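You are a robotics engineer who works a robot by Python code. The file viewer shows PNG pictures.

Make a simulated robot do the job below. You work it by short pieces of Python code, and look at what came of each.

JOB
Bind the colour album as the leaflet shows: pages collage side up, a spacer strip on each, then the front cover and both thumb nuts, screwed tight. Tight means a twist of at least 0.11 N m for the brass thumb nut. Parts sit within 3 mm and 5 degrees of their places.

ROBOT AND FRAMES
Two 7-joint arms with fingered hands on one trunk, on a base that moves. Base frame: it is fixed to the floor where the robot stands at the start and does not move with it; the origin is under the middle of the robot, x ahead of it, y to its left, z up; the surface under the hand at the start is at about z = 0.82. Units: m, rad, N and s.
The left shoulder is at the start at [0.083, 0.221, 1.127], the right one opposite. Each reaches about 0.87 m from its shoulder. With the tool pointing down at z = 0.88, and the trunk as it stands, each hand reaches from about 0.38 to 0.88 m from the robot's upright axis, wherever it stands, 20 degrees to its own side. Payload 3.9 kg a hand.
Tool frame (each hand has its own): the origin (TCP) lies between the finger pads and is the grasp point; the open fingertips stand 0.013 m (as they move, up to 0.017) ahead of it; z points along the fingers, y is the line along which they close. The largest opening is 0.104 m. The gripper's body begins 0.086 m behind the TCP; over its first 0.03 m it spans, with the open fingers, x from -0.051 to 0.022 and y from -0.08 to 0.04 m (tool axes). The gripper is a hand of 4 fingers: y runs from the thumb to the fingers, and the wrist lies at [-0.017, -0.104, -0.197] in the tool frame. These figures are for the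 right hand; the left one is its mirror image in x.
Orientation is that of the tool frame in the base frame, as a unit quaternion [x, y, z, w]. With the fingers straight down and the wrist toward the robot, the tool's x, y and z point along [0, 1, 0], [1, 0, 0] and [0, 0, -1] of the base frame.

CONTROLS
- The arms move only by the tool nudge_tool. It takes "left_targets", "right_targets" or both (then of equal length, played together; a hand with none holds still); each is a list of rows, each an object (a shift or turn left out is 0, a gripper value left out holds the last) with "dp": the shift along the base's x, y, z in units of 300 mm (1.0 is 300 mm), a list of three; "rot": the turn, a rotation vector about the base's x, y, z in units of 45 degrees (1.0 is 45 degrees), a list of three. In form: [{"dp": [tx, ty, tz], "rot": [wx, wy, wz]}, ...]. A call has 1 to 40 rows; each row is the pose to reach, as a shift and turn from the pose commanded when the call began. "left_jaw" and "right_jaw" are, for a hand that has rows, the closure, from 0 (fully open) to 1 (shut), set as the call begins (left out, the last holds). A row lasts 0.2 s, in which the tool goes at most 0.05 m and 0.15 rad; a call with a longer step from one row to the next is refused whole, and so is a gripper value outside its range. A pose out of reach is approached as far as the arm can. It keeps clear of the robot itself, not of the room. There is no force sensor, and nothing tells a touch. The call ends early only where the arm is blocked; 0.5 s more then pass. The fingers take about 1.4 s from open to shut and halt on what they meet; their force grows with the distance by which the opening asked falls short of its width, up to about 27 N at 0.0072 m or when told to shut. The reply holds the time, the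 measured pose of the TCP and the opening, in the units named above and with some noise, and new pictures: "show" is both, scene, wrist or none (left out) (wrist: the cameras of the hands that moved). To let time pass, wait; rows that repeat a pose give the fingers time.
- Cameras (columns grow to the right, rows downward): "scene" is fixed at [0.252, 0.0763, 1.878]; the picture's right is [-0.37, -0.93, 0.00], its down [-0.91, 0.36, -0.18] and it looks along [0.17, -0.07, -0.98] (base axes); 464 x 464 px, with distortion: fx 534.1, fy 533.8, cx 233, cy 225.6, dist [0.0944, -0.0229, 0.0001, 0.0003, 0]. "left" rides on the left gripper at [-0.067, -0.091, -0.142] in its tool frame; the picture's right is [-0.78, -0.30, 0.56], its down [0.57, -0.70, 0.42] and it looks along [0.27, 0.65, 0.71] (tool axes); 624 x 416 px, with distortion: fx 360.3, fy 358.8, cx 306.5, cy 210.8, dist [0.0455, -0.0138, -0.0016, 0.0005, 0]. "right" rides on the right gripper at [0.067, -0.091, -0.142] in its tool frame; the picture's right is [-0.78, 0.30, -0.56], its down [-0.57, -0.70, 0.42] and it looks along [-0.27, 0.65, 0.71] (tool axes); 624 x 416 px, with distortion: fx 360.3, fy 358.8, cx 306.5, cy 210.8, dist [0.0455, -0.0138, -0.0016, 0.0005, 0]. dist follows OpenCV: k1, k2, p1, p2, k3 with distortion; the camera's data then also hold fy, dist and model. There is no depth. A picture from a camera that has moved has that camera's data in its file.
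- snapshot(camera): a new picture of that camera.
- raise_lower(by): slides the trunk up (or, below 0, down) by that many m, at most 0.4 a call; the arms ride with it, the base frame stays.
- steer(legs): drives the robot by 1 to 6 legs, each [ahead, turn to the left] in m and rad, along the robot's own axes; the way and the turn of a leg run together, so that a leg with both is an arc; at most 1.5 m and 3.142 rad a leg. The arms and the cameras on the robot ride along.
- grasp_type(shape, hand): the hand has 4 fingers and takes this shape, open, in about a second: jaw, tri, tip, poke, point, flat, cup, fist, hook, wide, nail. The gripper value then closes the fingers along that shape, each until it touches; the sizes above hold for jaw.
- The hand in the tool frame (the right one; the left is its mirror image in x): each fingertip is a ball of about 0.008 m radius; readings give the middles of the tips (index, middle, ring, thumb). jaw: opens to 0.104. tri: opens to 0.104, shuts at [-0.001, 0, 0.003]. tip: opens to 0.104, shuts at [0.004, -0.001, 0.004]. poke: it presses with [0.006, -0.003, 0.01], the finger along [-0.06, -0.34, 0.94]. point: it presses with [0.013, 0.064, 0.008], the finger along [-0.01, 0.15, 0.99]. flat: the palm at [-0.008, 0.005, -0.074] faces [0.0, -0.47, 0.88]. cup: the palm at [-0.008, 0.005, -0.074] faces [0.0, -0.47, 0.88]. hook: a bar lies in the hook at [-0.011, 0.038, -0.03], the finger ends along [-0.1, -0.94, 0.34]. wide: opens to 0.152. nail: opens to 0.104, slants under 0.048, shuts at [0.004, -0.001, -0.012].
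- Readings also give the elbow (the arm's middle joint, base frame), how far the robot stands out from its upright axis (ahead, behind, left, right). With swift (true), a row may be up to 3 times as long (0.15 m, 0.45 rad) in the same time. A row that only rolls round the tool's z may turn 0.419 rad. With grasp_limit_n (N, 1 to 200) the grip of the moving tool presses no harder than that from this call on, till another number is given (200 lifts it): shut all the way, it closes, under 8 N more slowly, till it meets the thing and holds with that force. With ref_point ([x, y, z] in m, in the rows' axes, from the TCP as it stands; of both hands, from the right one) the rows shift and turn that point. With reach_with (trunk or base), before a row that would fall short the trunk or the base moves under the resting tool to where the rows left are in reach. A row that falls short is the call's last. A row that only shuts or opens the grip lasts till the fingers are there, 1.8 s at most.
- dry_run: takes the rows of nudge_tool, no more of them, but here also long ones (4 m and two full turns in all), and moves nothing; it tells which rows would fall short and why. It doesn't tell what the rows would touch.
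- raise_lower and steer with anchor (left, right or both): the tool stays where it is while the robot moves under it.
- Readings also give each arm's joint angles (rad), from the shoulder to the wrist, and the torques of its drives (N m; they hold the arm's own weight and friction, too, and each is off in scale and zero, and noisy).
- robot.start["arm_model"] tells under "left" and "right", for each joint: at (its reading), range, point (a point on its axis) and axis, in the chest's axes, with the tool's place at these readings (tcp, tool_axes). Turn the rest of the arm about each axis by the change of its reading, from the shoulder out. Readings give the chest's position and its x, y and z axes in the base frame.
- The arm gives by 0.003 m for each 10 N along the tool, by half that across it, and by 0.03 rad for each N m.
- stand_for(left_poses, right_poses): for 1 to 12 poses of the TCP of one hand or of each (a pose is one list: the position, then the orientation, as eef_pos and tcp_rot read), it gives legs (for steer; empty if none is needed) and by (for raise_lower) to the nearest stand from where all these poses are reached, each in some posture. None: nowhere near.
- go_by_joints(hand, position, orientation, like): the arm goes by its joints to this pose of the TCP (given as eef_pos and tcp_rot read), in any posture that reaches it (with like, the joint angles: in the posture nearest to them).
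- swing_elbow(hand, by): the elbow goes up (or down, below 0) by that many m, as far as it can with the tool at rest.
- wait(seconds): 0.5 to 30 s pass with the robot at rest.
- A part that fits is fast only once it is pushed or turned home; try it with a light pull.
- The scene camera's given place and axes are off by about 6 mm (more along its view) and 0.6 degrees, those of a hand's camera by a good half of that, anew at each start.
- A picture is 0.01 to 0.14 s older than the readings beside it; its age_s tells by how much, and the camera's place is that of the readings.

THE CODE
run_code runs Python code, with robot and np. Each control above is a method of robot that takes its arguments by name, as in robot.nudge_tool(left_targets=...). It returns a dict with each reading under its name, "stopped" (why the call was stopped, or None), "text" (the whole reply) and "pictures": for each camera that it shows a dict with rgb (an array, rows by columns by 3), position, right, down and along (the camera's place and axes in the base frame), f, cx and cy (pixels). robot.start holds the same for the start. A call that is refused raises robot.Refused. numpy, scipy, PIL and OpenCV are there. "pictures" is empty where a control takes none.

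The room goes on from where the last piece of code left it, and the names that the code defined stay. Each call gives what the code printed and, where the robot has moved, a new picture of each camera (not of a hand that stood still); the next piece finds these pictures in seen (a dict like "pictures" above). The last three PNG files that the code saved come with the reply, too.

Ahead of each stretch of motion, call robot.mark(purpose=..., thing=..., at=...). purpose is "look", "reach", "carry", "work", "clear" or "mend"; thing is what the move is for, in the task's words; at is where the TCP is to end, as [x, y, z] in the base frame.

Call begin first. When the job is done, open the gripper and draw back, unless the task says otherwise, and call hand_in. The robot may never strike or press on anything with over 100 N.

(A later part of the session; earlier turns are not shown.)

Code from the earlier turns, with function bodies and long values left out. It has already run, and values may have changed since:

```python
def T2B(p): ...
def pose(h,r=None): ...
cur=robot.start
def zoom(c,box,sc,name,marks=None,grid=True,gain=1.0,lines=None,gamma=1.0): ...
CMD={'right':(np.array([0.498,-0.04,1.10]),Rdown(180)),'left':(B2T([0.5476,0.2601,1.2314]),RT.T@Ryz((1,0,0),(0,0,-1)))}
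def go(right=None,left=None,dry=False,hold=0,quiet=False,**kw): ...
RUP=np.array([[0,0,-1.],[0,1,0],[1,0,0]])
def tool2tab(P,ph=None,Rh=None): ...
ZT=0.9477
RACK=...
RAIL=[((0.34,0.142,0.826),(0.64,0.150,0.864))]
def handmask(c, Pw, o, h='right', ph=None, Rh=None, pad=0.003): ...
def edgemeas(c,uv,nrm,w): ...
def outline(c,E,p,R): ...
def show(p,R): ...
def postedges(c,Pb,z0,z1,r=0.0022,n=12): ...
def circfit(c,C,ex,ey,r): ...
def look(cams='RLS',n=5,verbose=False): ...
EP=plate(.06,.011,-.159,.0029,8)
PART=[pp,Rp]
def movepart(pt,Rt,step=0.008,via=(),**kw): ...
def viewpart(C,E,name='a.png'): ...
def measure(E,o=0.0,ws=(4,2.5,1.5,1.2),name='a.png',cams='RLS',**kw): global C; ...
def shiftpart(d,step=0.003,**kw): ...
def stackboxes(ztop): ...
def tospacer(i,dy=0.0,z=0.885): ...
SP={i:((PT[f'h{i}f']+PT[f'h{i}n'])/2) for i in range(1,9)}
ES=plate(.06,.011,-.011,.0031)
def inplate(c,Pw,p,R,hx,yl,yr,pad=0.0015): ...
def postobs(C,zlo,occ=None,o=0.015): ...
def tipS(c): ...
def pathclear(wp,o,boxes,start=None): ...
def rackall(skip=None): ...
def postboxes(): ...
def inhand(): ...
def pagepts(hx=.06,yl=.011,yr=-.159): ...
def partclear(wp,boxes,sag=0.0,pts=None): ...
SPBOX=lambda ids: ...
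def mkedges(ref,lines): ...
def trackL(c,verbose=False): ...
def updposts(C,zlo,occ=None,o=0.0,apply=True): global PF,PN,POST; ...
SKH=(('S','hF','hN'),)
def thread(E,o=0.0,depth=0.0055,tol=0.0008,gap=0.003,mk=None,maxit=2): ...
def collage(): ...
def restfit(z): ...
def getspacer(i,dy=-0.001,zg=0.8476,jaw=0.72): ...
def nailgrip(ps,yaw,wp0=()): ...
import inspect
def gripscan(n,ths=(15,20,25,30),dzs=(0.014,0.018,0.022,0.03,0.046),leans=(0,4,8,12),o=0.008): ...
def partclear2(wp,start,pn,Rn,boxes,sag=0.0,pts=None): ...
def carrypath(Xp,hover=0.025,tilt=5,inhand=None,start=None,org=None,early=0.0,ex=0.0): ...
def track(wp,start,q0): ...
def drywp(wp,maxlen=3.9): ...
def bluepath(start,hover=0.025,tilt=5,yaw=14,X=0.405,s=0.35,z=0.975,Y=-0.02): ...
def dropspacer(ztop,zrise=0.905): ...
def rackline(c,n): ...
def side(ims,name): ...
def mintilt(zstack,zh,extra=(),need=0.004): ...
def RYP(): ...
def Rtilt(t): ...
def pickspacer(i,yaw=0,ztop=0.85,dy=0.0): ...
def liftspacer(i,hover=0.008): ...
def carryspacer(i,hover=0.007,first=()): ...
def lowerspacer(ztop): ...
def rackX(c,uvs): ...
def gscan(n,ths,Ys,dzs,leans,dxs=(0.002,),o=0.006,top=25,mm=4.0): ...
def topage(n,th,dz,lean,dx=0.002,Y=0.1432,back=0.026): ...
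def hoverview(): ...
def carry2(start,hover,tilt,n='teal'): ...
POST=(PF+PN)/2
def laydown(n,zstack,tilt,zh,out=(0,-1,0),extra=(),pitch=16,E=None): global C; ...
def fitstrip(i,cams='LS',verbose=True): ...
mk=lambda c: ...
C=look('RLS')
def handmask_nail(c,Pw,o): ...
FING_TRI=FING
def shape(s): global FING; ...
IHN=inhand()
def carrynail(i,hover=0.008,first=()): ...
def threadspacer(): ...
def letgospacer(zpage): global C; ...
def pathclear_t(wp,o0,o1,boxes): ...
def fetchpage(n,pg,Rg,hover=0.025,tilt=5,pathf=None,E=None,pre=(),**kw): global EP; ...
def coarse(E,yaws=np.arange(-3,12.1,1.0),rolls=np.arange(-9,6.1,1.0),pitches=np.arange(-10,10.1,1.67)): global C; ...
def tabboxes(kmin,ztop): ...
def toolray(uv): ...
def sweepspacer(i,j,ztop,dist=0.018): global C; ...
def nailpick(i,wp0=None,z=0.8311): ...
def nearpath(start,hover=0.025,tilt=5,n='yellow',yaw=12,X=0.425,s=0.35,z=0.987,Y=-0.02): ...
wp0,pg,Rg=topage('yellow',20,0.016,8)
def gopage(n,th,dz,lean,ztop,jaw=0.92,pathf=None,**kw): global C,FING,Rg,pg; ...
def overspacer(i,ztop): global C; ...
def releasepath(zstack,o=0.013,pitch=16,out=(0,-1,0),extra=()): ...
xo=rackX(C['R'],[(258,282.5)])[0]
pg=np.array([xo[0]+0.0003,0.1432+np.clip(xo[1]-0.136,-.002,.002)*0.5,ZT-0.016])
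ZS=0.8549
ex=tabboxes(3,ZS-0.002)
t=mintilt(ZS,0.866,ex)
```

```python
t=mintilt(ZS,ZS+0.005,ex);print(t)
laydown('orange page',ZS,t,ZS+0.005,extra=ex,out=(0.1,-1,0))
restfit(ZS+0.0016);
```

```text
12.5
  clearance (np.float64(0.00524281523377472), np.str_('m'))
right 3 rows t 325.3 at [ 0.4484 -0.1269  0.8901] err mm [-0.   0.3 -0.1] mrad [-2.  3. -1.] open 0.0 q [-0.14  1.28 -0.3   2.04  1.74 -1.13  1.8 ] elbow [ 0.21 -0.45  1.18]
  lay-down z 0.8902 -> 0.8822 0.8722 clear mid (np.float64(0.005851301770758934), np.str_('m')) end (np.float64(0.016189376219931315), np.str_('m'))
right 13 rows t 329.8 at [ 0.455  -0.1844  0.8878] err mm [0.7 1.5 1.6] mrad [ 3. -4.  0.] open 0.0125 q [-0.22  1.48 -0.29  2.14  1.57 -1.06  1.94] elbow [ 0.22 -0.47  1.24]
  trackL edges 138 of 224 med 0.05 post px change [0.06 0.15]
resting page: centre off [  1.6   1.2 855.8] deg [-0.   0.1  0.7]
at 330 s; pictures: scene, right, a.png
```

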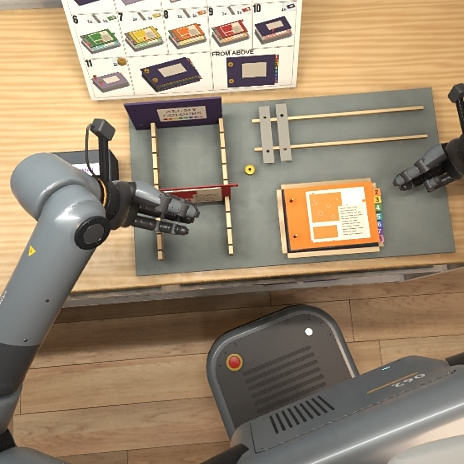

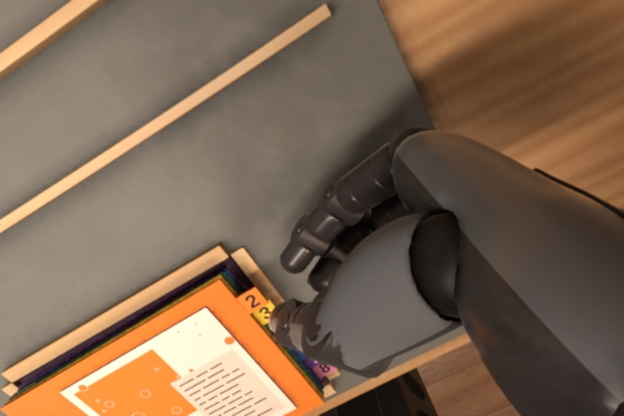

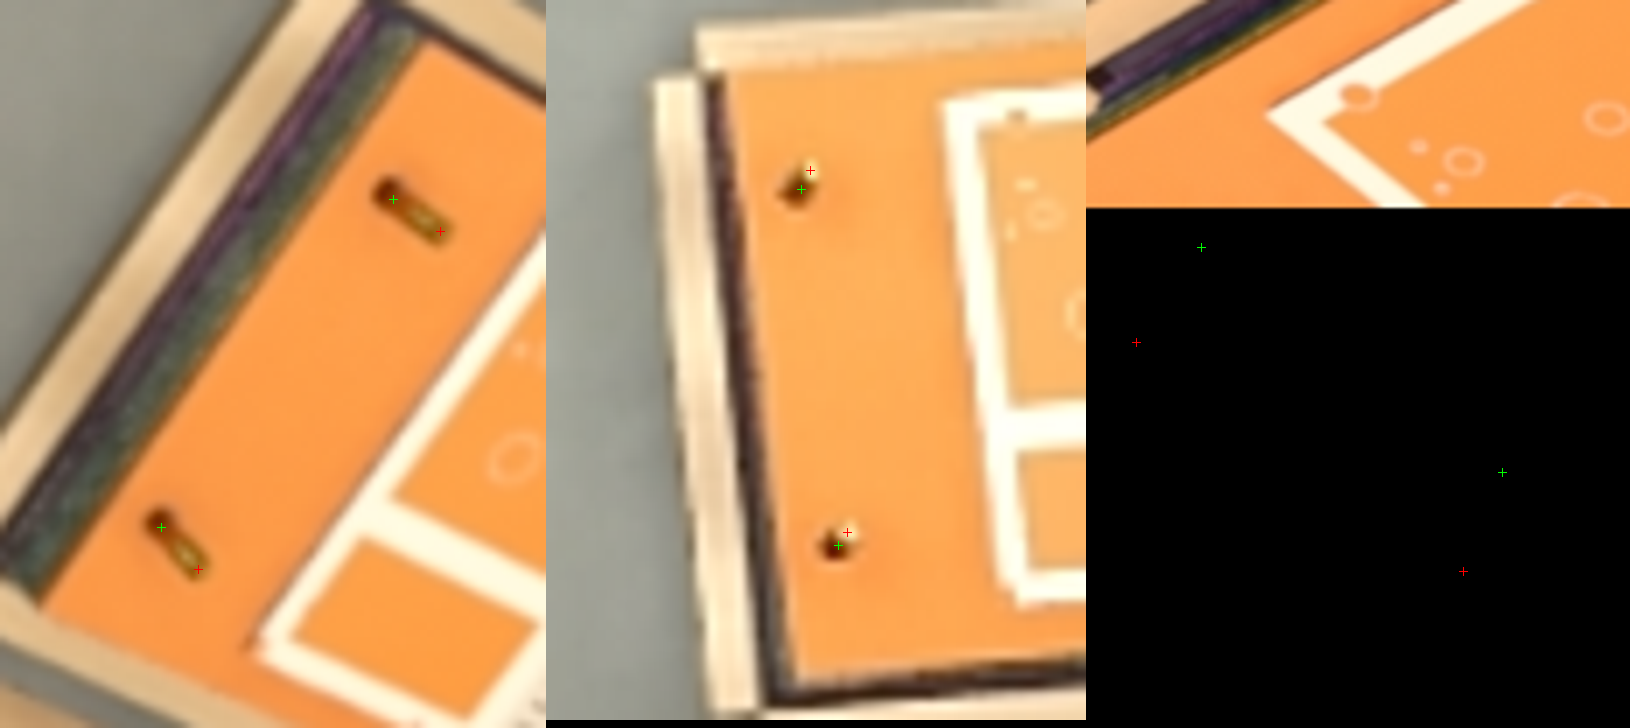

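```python
src=inspect.getsource(sweepspacer).replace('0.8478','0.8485').replace('-dist-0.001,-0.0005','-dist-0.001,-0.0012')
exec(src)
print(SP[2],SP[1])
sweepspacer(2,1,0.86,dist=0.019)
```

```text
[0.5868 0.0214 0.8393] [0.5843 0.0551 0.8393]
  path (np.float64(22.5), 'm', 4, 23)
right 25 rows t 335.1 at [0.5847 0.0142 0.8565] err mm [-1.   0.1  0. ] mrad [-2.  2.  0.] open 0.0285 q [ 0.56  0.85 -0.76  1.63  1.42 -1.   -0.74] elbow [ 0.35 -0.32  1.12]
   [[-0.0115, 0.0163, 0.0134], [0.0088, 0.0167, 0.0129], [-0.0021, -0.0331, 0.0143]] gap off 0.00036587312004510153
right 10 rows t 337.6 at [0.5912 0.0028 0.8716] err mm [-0.1  0.3 -0.4] mrad [-2.  2.  0.] open 0.0286 q [ 0.57  0.9  -0.75  1.65  1.46 -1.01 -0.75] elbow [ 0.35 -0.33  1.13]
   R L:20 -0.03/0.09 N:8 0.03/0.05 R:22 -0.05/0.34 hN:15 0.41/0.58 [ 0.2 -0.2  0.1  0.3  0.3 -0.1]
   L L:15 -0.07/0.28 N:8 0.03/0.08 R:18 -0.16/0.12 hN:13 0.18/0.33 
   S L:21 -0.05/0.14 N:8 0.02/0.07 R:21 0.21/0.14 hN:14 0.04/0.57 
2 [0.5867 0.0041 0.8396] -0.5974118060036194 was [0.5868 0.0024 0.8393]
   R L:18 -0.09/0.10 N:8 0.10/0.05 R:20 -0.14/0.33 hN:16 0.01/0.23 [ 0.  -0.2  0.   0.1 -0.1  0.1]
   L L:30 -0.05/0.30 F:8 0.14/0.03 N:8 0.18/0.08 R:23 -0.13/0.09 hF:11 -0.28/0.12 hN:16 -0.20/0.13 
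   S L:21 -0.07/0.17 F:4 0.28/0.11 N:8 0.23/0.15 R:17 0.20/0.42 hN:16 -0.28/0.15 
1 [0.5841 0.0555 0.8394] -0.06069399533476392 was [0.5843 0.0551 0.8393]
at 338 s; pictures: scene, right, a.png
```

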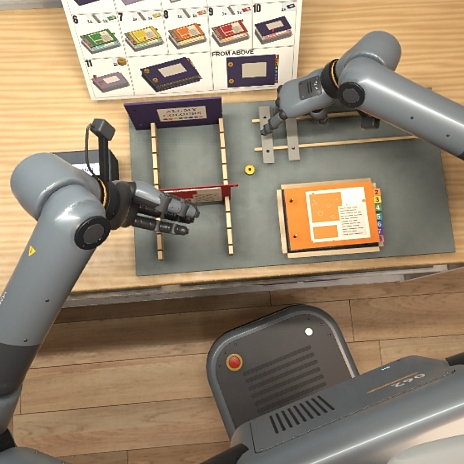

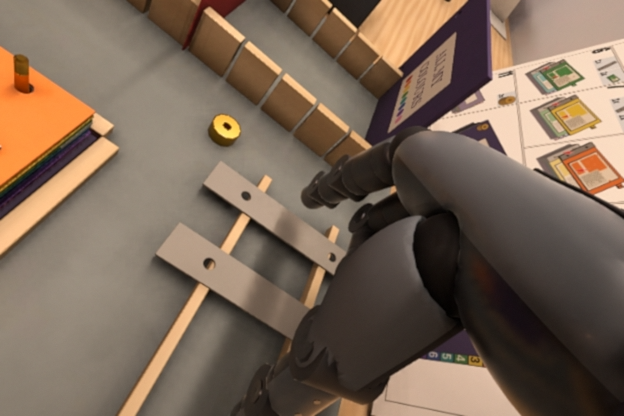

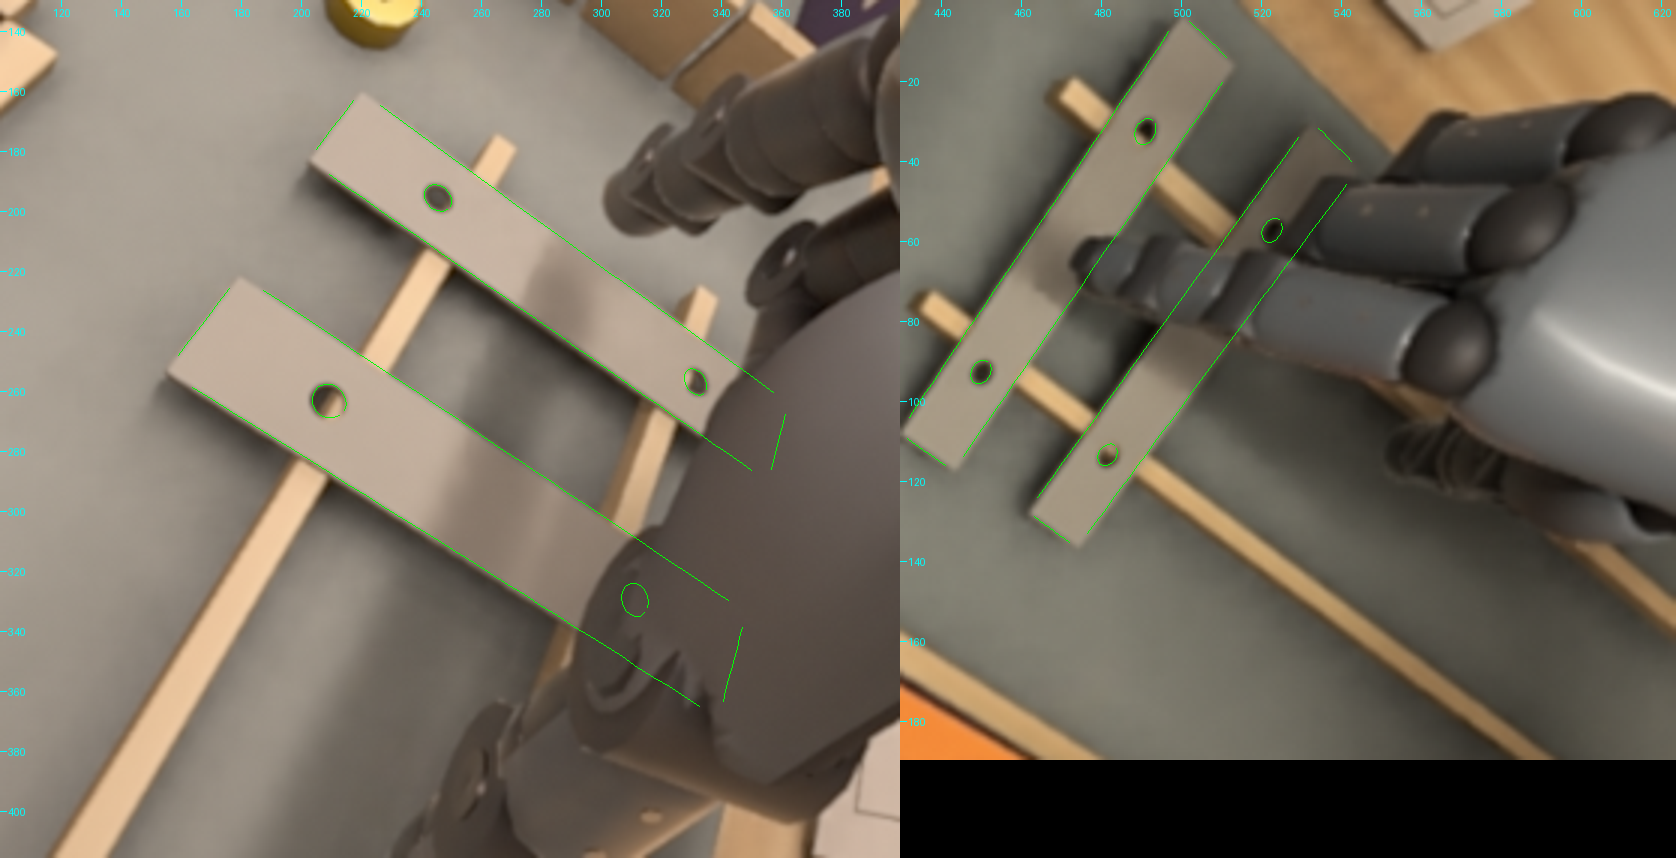

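```python
CNUT=[dict(C)]
nailpick(2)
CNUT.append(dict(C))
if abs(inhand()[0][2]+0.007)<0.004: carrynail(2)
```

```text
right 15 rows t 341.7 at [0.5909 0.0042 0.8319] err mm [-0.6 -0.3  0.8] mrad [-2. -4. -3.] open 0.028 q [ 0.5   0.86 -0.78  1.63  1.29 -0.87 -0.56] elbow [ 0.33 -0.33  1.11]
   [[-0.0017, 0.0223, 0.0041], [-0.0004, -0.0213, 0.0061]]
Traceback (most recent call last):
  File "code136", line 3, in <module>
    nailpick(2)
    ~~~~~~~~^^^
  File "code121", line 8, in nailpick
    if ft[:,2].max()>0.0058 or abs(ft[:,1]).min()<0.0175: raise RuntimeError('landing')
                                                          ^^^^^^^^^^^^^^^^^^^^^^^^^^^^^
RuntimeError: landing
at 342 s; pictures: scene, right
```

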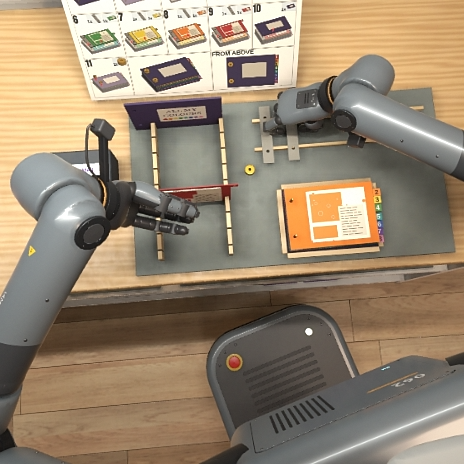

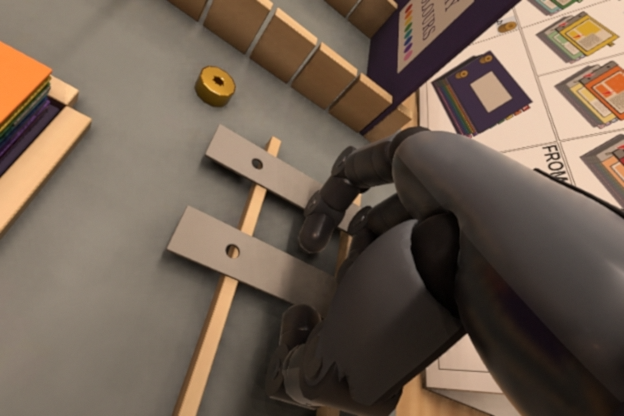

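```python
def nailclose(i,dz=0.0):
    p,R=CMD['right']
    go(right=[(p+[0,0,dz],None,0.02)],right_jaw=1.0,grasp_limit_n=14,quiet=True)
    f=np.array(cur['right_fingertips']);print('  ',cur['t'],f[[0,3]].tolist(),np.round(tool2tab(f)[[0,3]]-SP[i],4).tolist())
    if not 0.028<f[0,1]-f[3,1]<0.037: raise RuntimeError('grip')
    p,R=CMD['right'];robot.mark(purpose='carry',thing='spacer strip',at=list(T2B((0.41,0.022,0.861))))
    go(right=[(p+[0,0,0.004],R,0.002),(p+[0,0,0.016],R,0.006)],quiet=True)
    f=np.array(cur['right_fingertips']);print('  ',f[[0,3]].tolist())
    if not 0.028<f[0,1]-f[3,1]<0.037: raise RuntimeError('grip')
    ph,Rh=pose('right');PART[0],PART[1]=ph+Rh@np.array([0.0046,(f[0,1]+f[3,1])/2-0.0005,-0.007]),Rh@IHN[1]
    measure(ES,o=0.0135,ws=(5,4,2.5,1.5,1.2),prior=[.003]*3+[.08]*3,name=None);print('  in hand',inhand()[0])
    zoom(C['R'],(140,180,360,380),4,'c.png',gamma=.6,lines=outline(C['R'],ES,*PART))
CNUT.append(look('RLS'))
nailclose(2,-0.001)
if abs(inhand()[0][2]+0.007)<0.004: carrynail(2)
```

```text
343.2 [[0.0075, 0.0146, -0.0117], [0.001, -0.0177, -0.0139]] [[0.0008, 0.0171, 0.0031], [0.0018, -0.0159, 0.0053]]
   [[0.0082, 0.0128, -0.0121], [0.0009, -0.0163, -0.0131]]
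  trackL edges 124 of 224 med 0.04 post px change [-0.06  0.16]
   R L:12 0.04/0.10 N:8 0.12/0.23 R:13 -0.04/0.14 hN:16 0.47/0.71 [ 0.7 -0.5  0.1  0.7  0.9 -0.1]
   L L:16 -0.02/0.20 F:3 -0.43/0.21 N:8 0.06/0.10 R:13 -0.00/0.08 hN:16 0.09/0.26 
   S L:12 -0.10/0.21 N:8 0.00/0.10 R:13 0.31/0.13 hN:16 -0.08/0.20 
pose [0.5868 0.0037 0.8531] deg [ 1.89 -1.85  4.2 ] far-post mm [181.48 -14.46 -17.96] near-post mm [181.83 -19.2  -20.1 ]
  in hand [ 0.0045 -0.0005 -0.0076]
right 10 rows t 347.2 at [0.4102 0.0203 0.874 ] err mm [ 0.6 -0.5  1. ] mrad [ 3. -2.  2.] open 0.0131 q [ 0.16  1.02 -0.82  2.3   0.76 -0.92  0.04] elbow [ 0.26 -0.4   1.11]
   [[0.0082, 0.0128, -0.0121], [-0.0112, -0.0032, -0.0525], [-0.0297, -0.0068, -0.0586], [0.0009, -0.0163, -0.0131]]
  trackL edges 140 of 224 med 0.06 post px change [-0.07  0.23]
   R L:13 0.04/0.08 N:8 -0.01/0.61 R:13 -0.01/0.26 hN:15 0.42/0.90 [-0.2 -0.3 -0.   0.4 -0.2  0.1]
   L L:18 -0.02/0.45 F:8 -0.29/0.11 N:8 -0.02/0.06 R:8 0.05/0.11 hN:16 0.27/0.32 
   S L:13 0.12/0.34 N:8 -0.25/0.16 R:13 0.12/0.10 hN:12 0.11/0.24 
pose [0.4051 0.0198 0.8812] deg [ 0.71  0.16 -0.81] far-post mm [-0.09 -1.33  8.83] near-post mm [0.03 0.01 9.22]
  in hand [ 0.005  -0.0019 -0.007 ]
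at 347 s; pictures: scene, right, c.png, a.png, b.png
```

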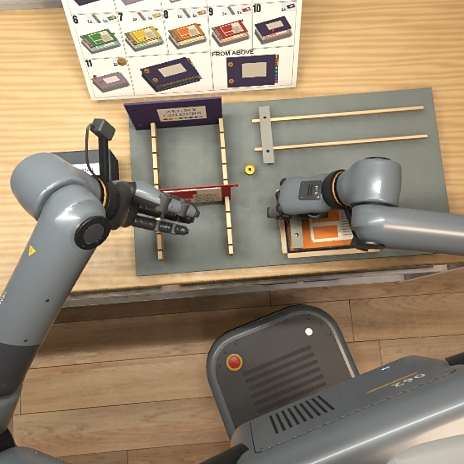

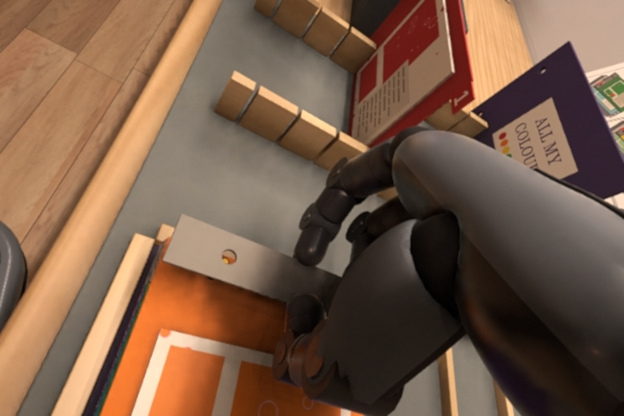

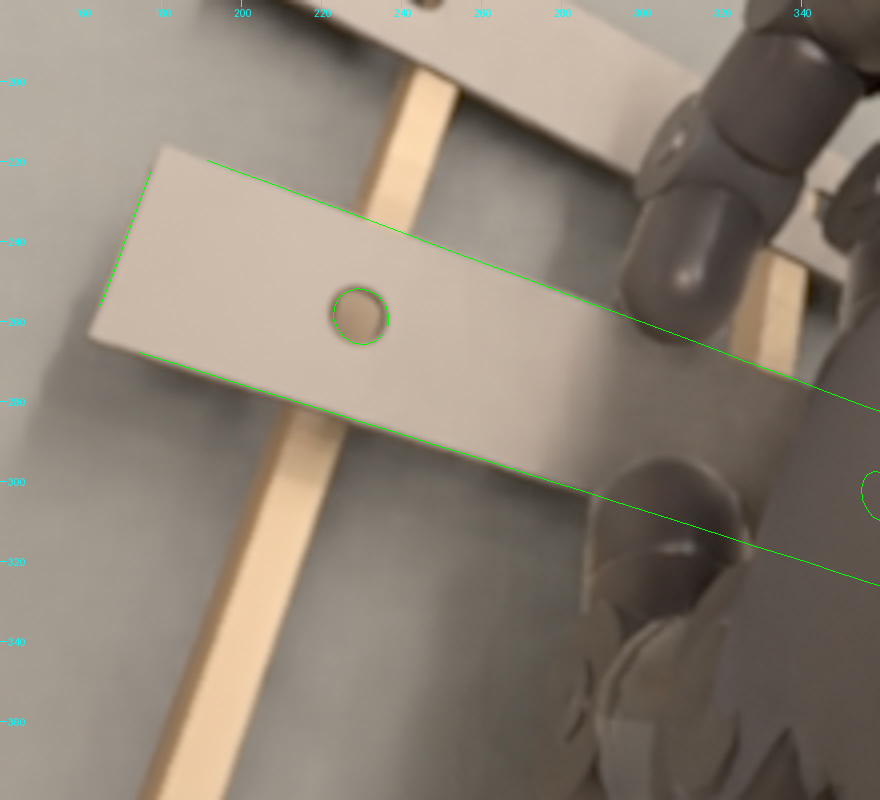

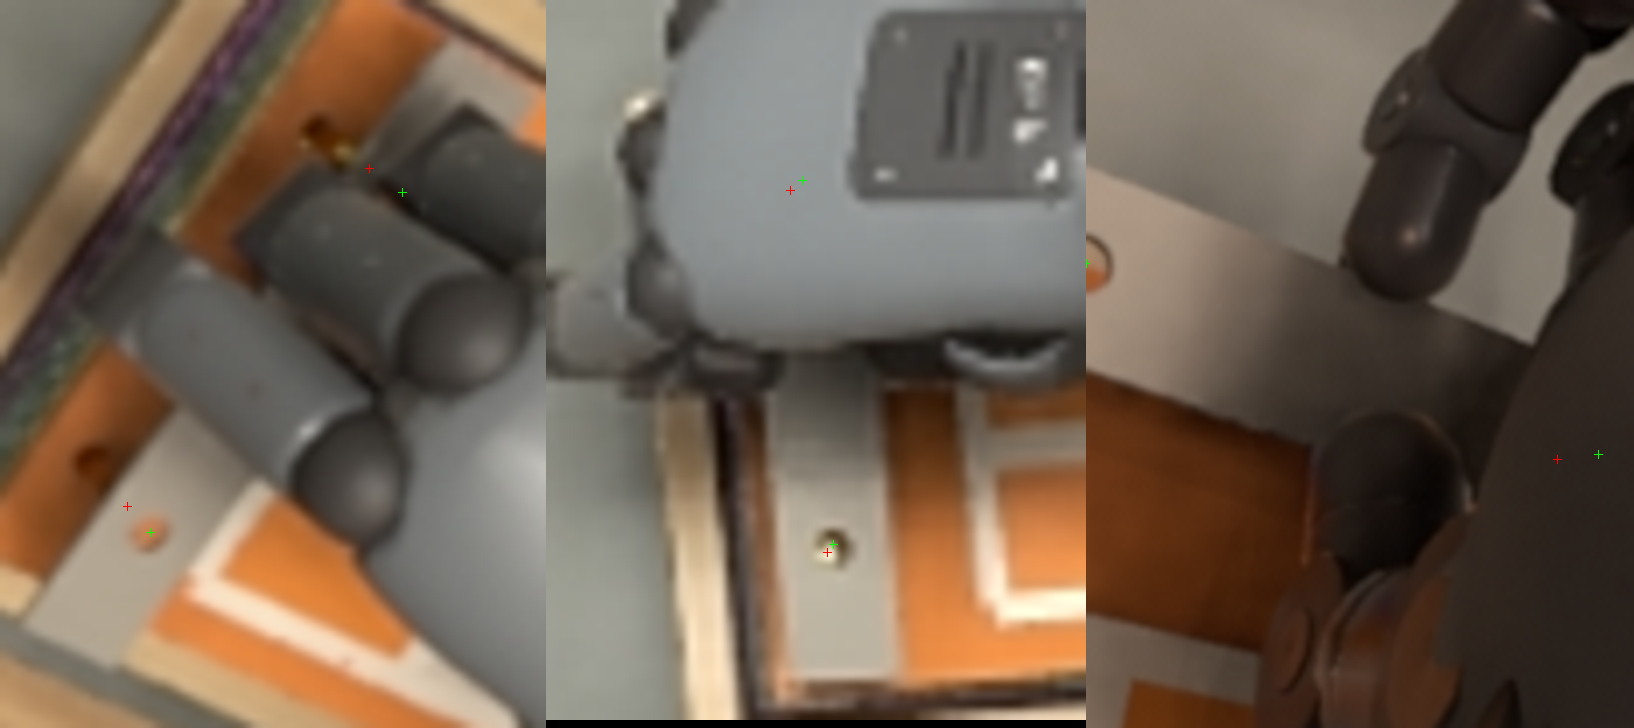

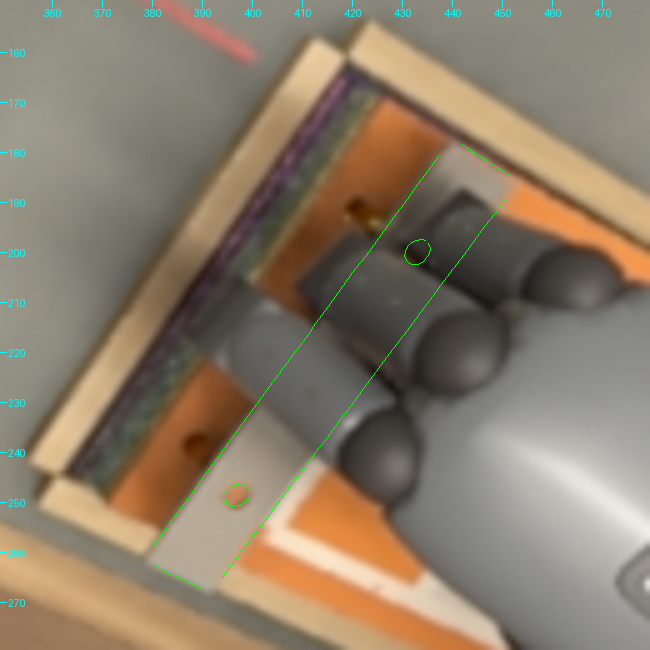

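```python
threadspacer()
```

```text
right 2 rows t 348.1 at [0.4085 0.0198 0.8675] err mm [-1.1 -1.8  0. ] mrad [ 3.  3. -1.] open 0.0131 q [ 0.17  1.01 -0.83  2.28  0.77 -0.92  0.02] elbow [ 0.26 -0.4   1.11]
  trackL edges 140 of 224 med 0.06 post px change [-0.1   0.11]
   R L:11 -0.01/0.11 N:8 -0.14/0.57 R:13 0.00/0.19 [ 0.4  0.3  0.1 -0.3  0.5 -0.2]
   L L:17 -0.02/0.45 F:8 -0.63/0.21 N:8 0.04/0.06 R:9 0.02/0.08 hN:16 0.27/0.32 
   S L:12 0.04/0.19 N:8 -0.34/0.07 R:13 0.05/0.12 
pose [0.4048 0.0211 0.8756] deg [0.31 0.2  0.07] far-post mm [-0.4   0.5   3.23] near-post mm [-0.28  0.77  3.67]
right 4 rows t 349.2 at [0.4109 0.0221 0.8609] err mm [1.1 0.9 1.1] mrad [ 3.  3. -1.] open 0.013 q [ 0.17  1.   -0.84  2.26  0.76 -0.9   0.01] elbow [ 0.26 -0.39  1.1 ]
   [[0.0082, 0.0128, -0.0121], [-0.0112, -0.0032, -0.0525], [-0.0297, -0.0068, -0.0586], [0.0009, -0.0163, -0.0131]] [6.62, 6.0, 4.47, 3.59, -1.05, 0.93, -0.02]
  trackL edges 139 of 224 med 0.06 post px change [-0.08  0.21]
   R L:13 -0.00/0.09 N:8 0.01/0.70 R:13 -0.00/0.09 [-0.3 -0.3 -0.1  0.3 -0.4  0.1]
   L L:18 -0.01/0.33 F:8 0.06/0.08 N:8 0.15/0.13 R:9 -0.06/0.11 
   S L:12 -0.13/0.42 N:8 -0.24/0.18 R:13 0.10/0.12 
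pose [0.4055 0.0217 0.8676] deg [0.4  0.19 0.25] far-post mm [ 0.3   1.17 -4.79] near-post mm [ 0.41  1.21 -4.36]
at 349 s; pictures: scene, right, a.png
```

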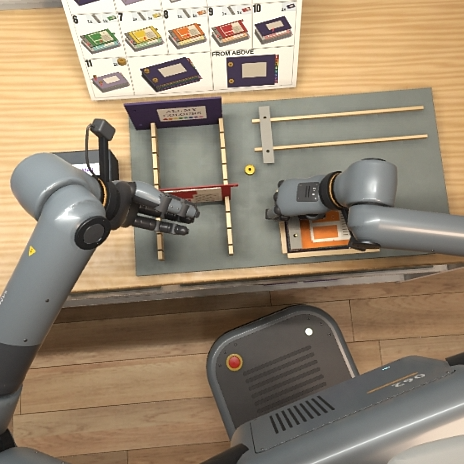

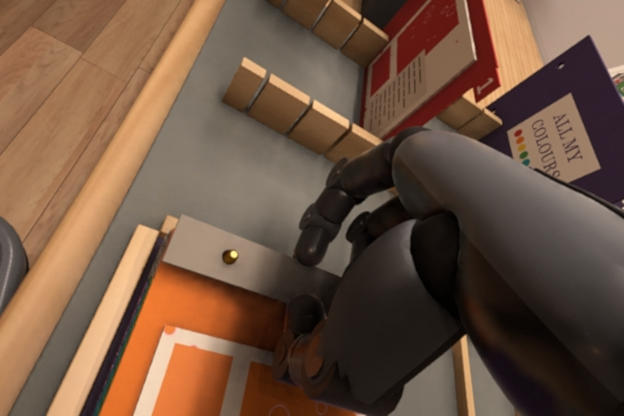

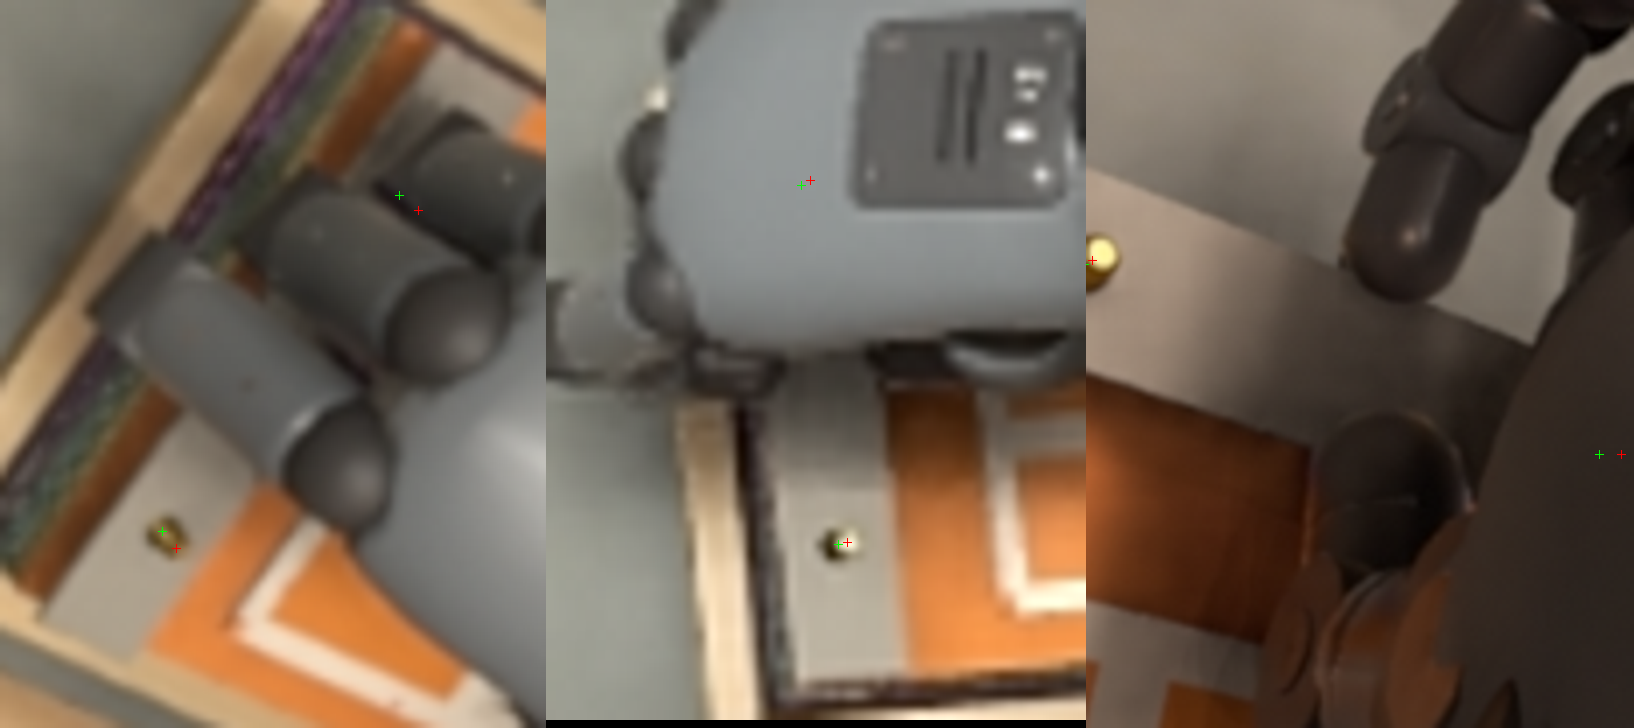

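```python
letgospacer(0.8563)
RK=dict(n='red',yaw=6,X=0.462,s=.4,z=.992,Y=-0.04)
FING=FING_TRI
wp0,pg,Rg=topage('red',20,0.018,8);w2=nearpath((pg,Rg),**RK)
print(partclear2(w2,(pg,Rg),np.array([RACK['red'][0],0.2925,ZT-.06]),RUP,postboxes(),sag=0.12))
print(partclear2(w2,(pg,Rg),np.array([RACK['red'][0],0.2925,ZT-.06]),RUP,RAIL+stackboxes(0.859),sag=0.12))
```

```text
right 4 rows t 351.8 at [0.4097 0.0212 0.9   ] err mm [-0.2 -0.   0. ] mrad [ 1.  1. -1.] open 0.0308 q [ 0.2   1.05 -0.78  2.35  0.82 -0.97  0.05] elbow [ 0.26 -0.4   1.11]
[111. 111. 111. 111. 110.  91.  53.  20.  26.  34.  23.  15.  12.  15.  15.  14.   9.   5.   4.]
[-2. -2. -2. -2.  5. 13. 13. 11. 11. 19. 30. 27. 25. 23. 21. 20. 17. 14. 13.]
at 352 s; pictures: scene, right, b.png
```

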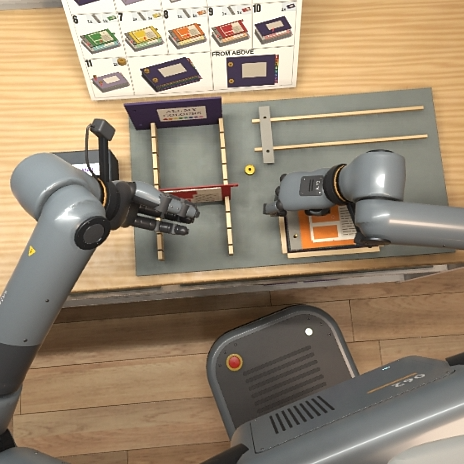

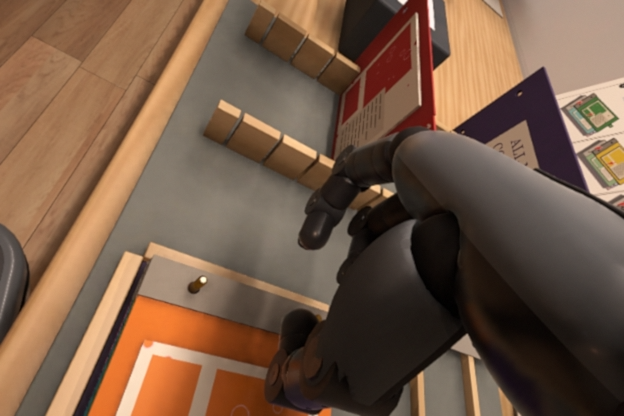

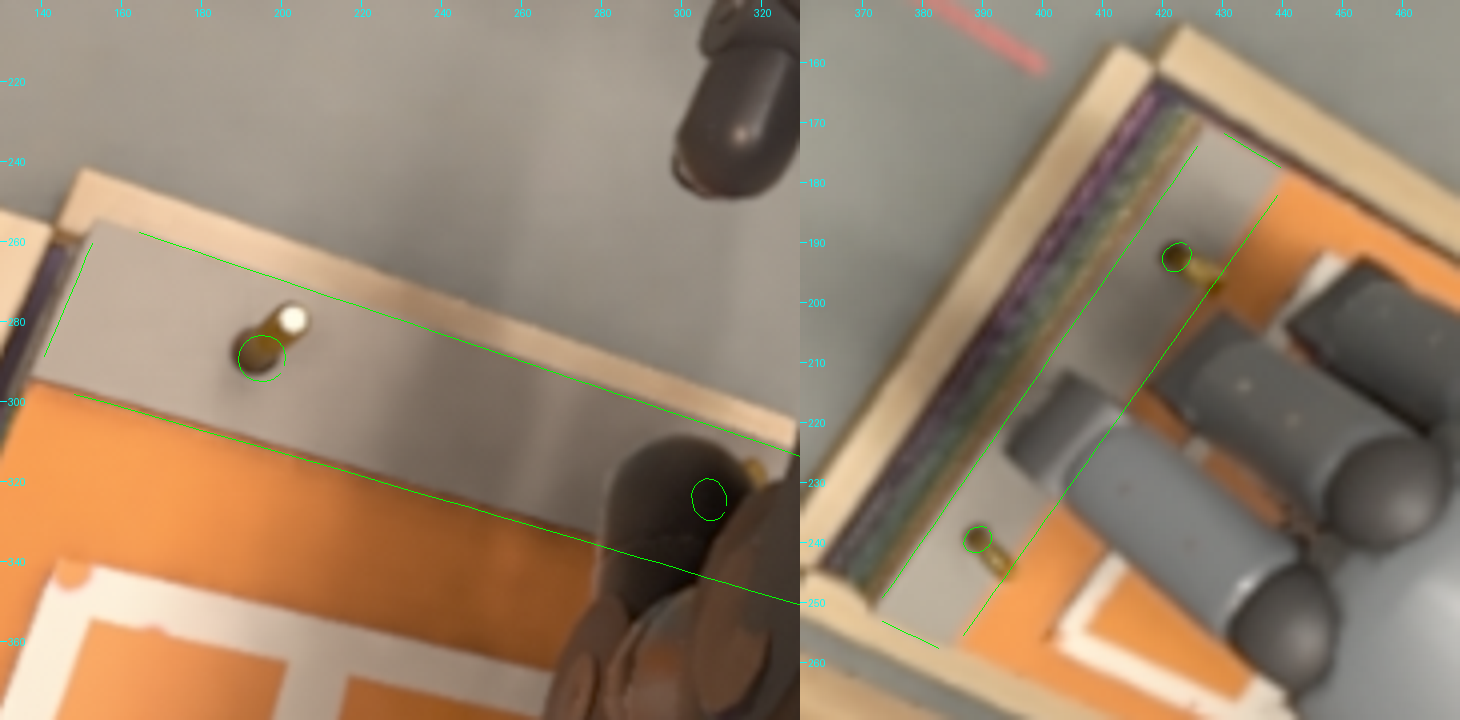

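```python
gopage('red',20,0.018,8,0.861,jaw=0.87,back=0.04,pathf=lambda s:nearpath(s,**RK))
```

```text
path (np.float64(4.2), 'i', 16, 17)
[111. 111. 111. 111. 110.  91.  54.  24.  31.  39.  31.  25.  23.  24.  26.  25.  21.  16.  15.]
right 17 rows t 356.8 at [0.4538 0.1049 0.9436] err mm [ 1.1 -1.1  0.4] mrad [-5. -3. -3.] open 0.0124 q [-0.53  0.04 -0.51  2.16  0.24 -0.38  0.89] elbow [ 0.   -0.22  1.01]
[[0.4688 0.1096 0.9499]
 [0.4691 0.1027 0.9331]
 [0.4395 0.0451 0.9335]
 [0.44   0.1095 0.9415]]
at 357 s; pictures: scene, right, a.png
```

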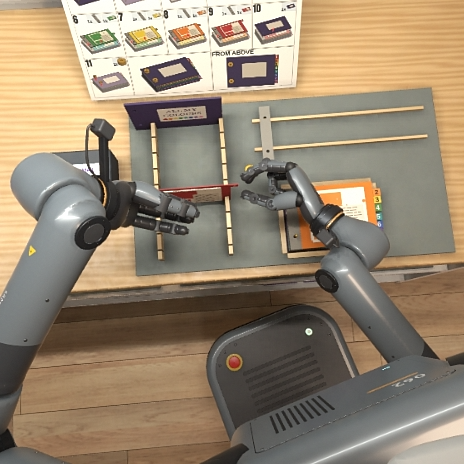

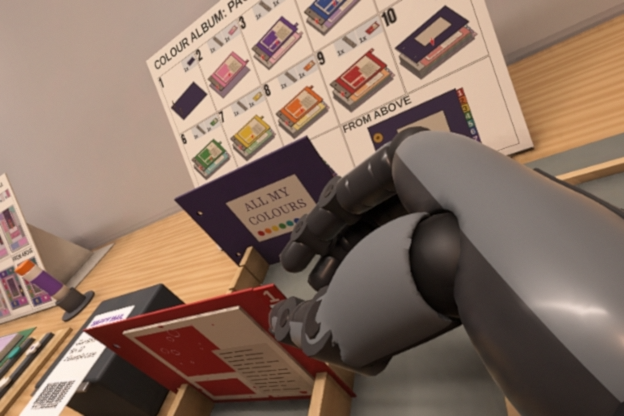

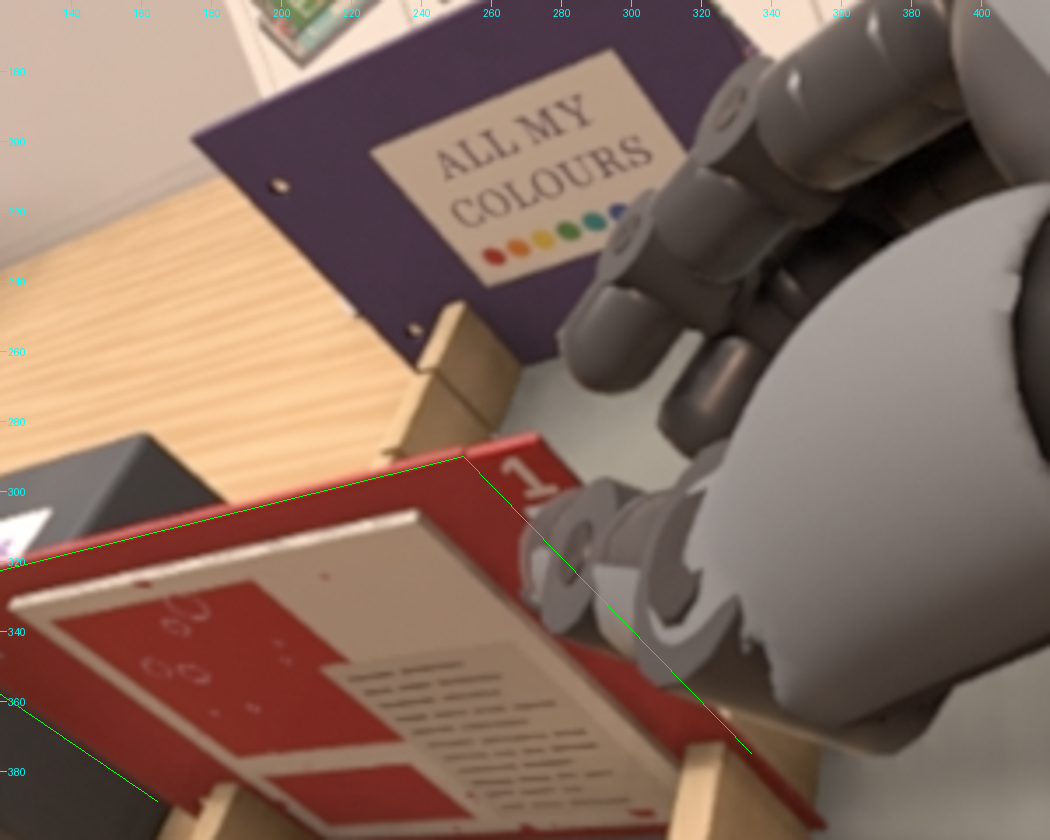

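```python
CCOV=dict(C)
fetchpage('red',pg,Rg,pathf=lambda s,**k:nearpath(s,**RK,**k),tilt=7)
hoverview()
```

```text
right 6 rows t 358.4 at [0.4575 0.1432 0.9293] err mm [-0.8 -0.  -0.4] mrad [-5. -3. -3.] open 0.0124 q [-0.47 -0.03 -0.55  2.03  0.12 -0.33  0.96] elbow [ 0.02 -0.19  1.  ]
[[0.0071, 0.0075, 0.0031], [-0.0111, 0.0061, 0.0043], [-0.0297, -0.0068, -0.0581], [-0.0003, -0.0048, 0.0026]]
right 19 rows t 364.0 at [ 0.4477 -0.1283  0.9143] err mm [-0.2 -0.6  0.5] mrad [ 3. -0. -5.] open 0.0 q [-0.24  0.82  0.05  2.05  1.49 -1.59  1.84] elbow [ 0.16 -0.4   1.08]
[[0.0071, 0.0075, 0.0031], [-0.0109, 0.0056, 0.0044], [-0.0299, -0.005, -0.0634], [-0.0003, -0.0048, 0.0026]]
coarse [[344.9, -4.0, 3.4, -1.0], [333.8, -4.0, 3.4, -2.0], [330.4, -4.0, 3.4, 0.0]]
  trackL edges 140 of 224 med 0.06 post px change [-0.07  0.19]
   R L:30 -0.04/0.39 F:30 0.06/0.49 N:30 0.07/0.13 R:8 -0.12/0.16 hF:16 -0.03/0.39 hN:16 0.11/0.30 [-0.3 -0.2 -0.2 -0.1  0.2 -0.2]
   L L:30 -0.02/0.16 F:30 -0.01/0.34 N:30 0.23/0.36 R:22 -0.06/0.04 hF:16 -0.02/0.13 hN:16 0.02/0.20 
   S L:28 -0.06/0.26 F:30 0.24/0.30 N:30 0.03/0.12 R:24 0.13/0.13 
pose [0.4057 0.0217 0.8891] deg [-11.02   3.38   0.03] far-post mm [ 0.37  0.79 14.8 ] near-post mm [ 0.61  1.5  19.11]
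(array([ 0.0125, -0.0147,  0.1565]), array([[ 0.9386,  0.3356,  0.0803],
       [ 0.1058, -0.0583, -0.9927],
       [-0.3285,  0.9402, -0.0902]]))
at 364 s; pictures: scene, right, a.png, b.png
```

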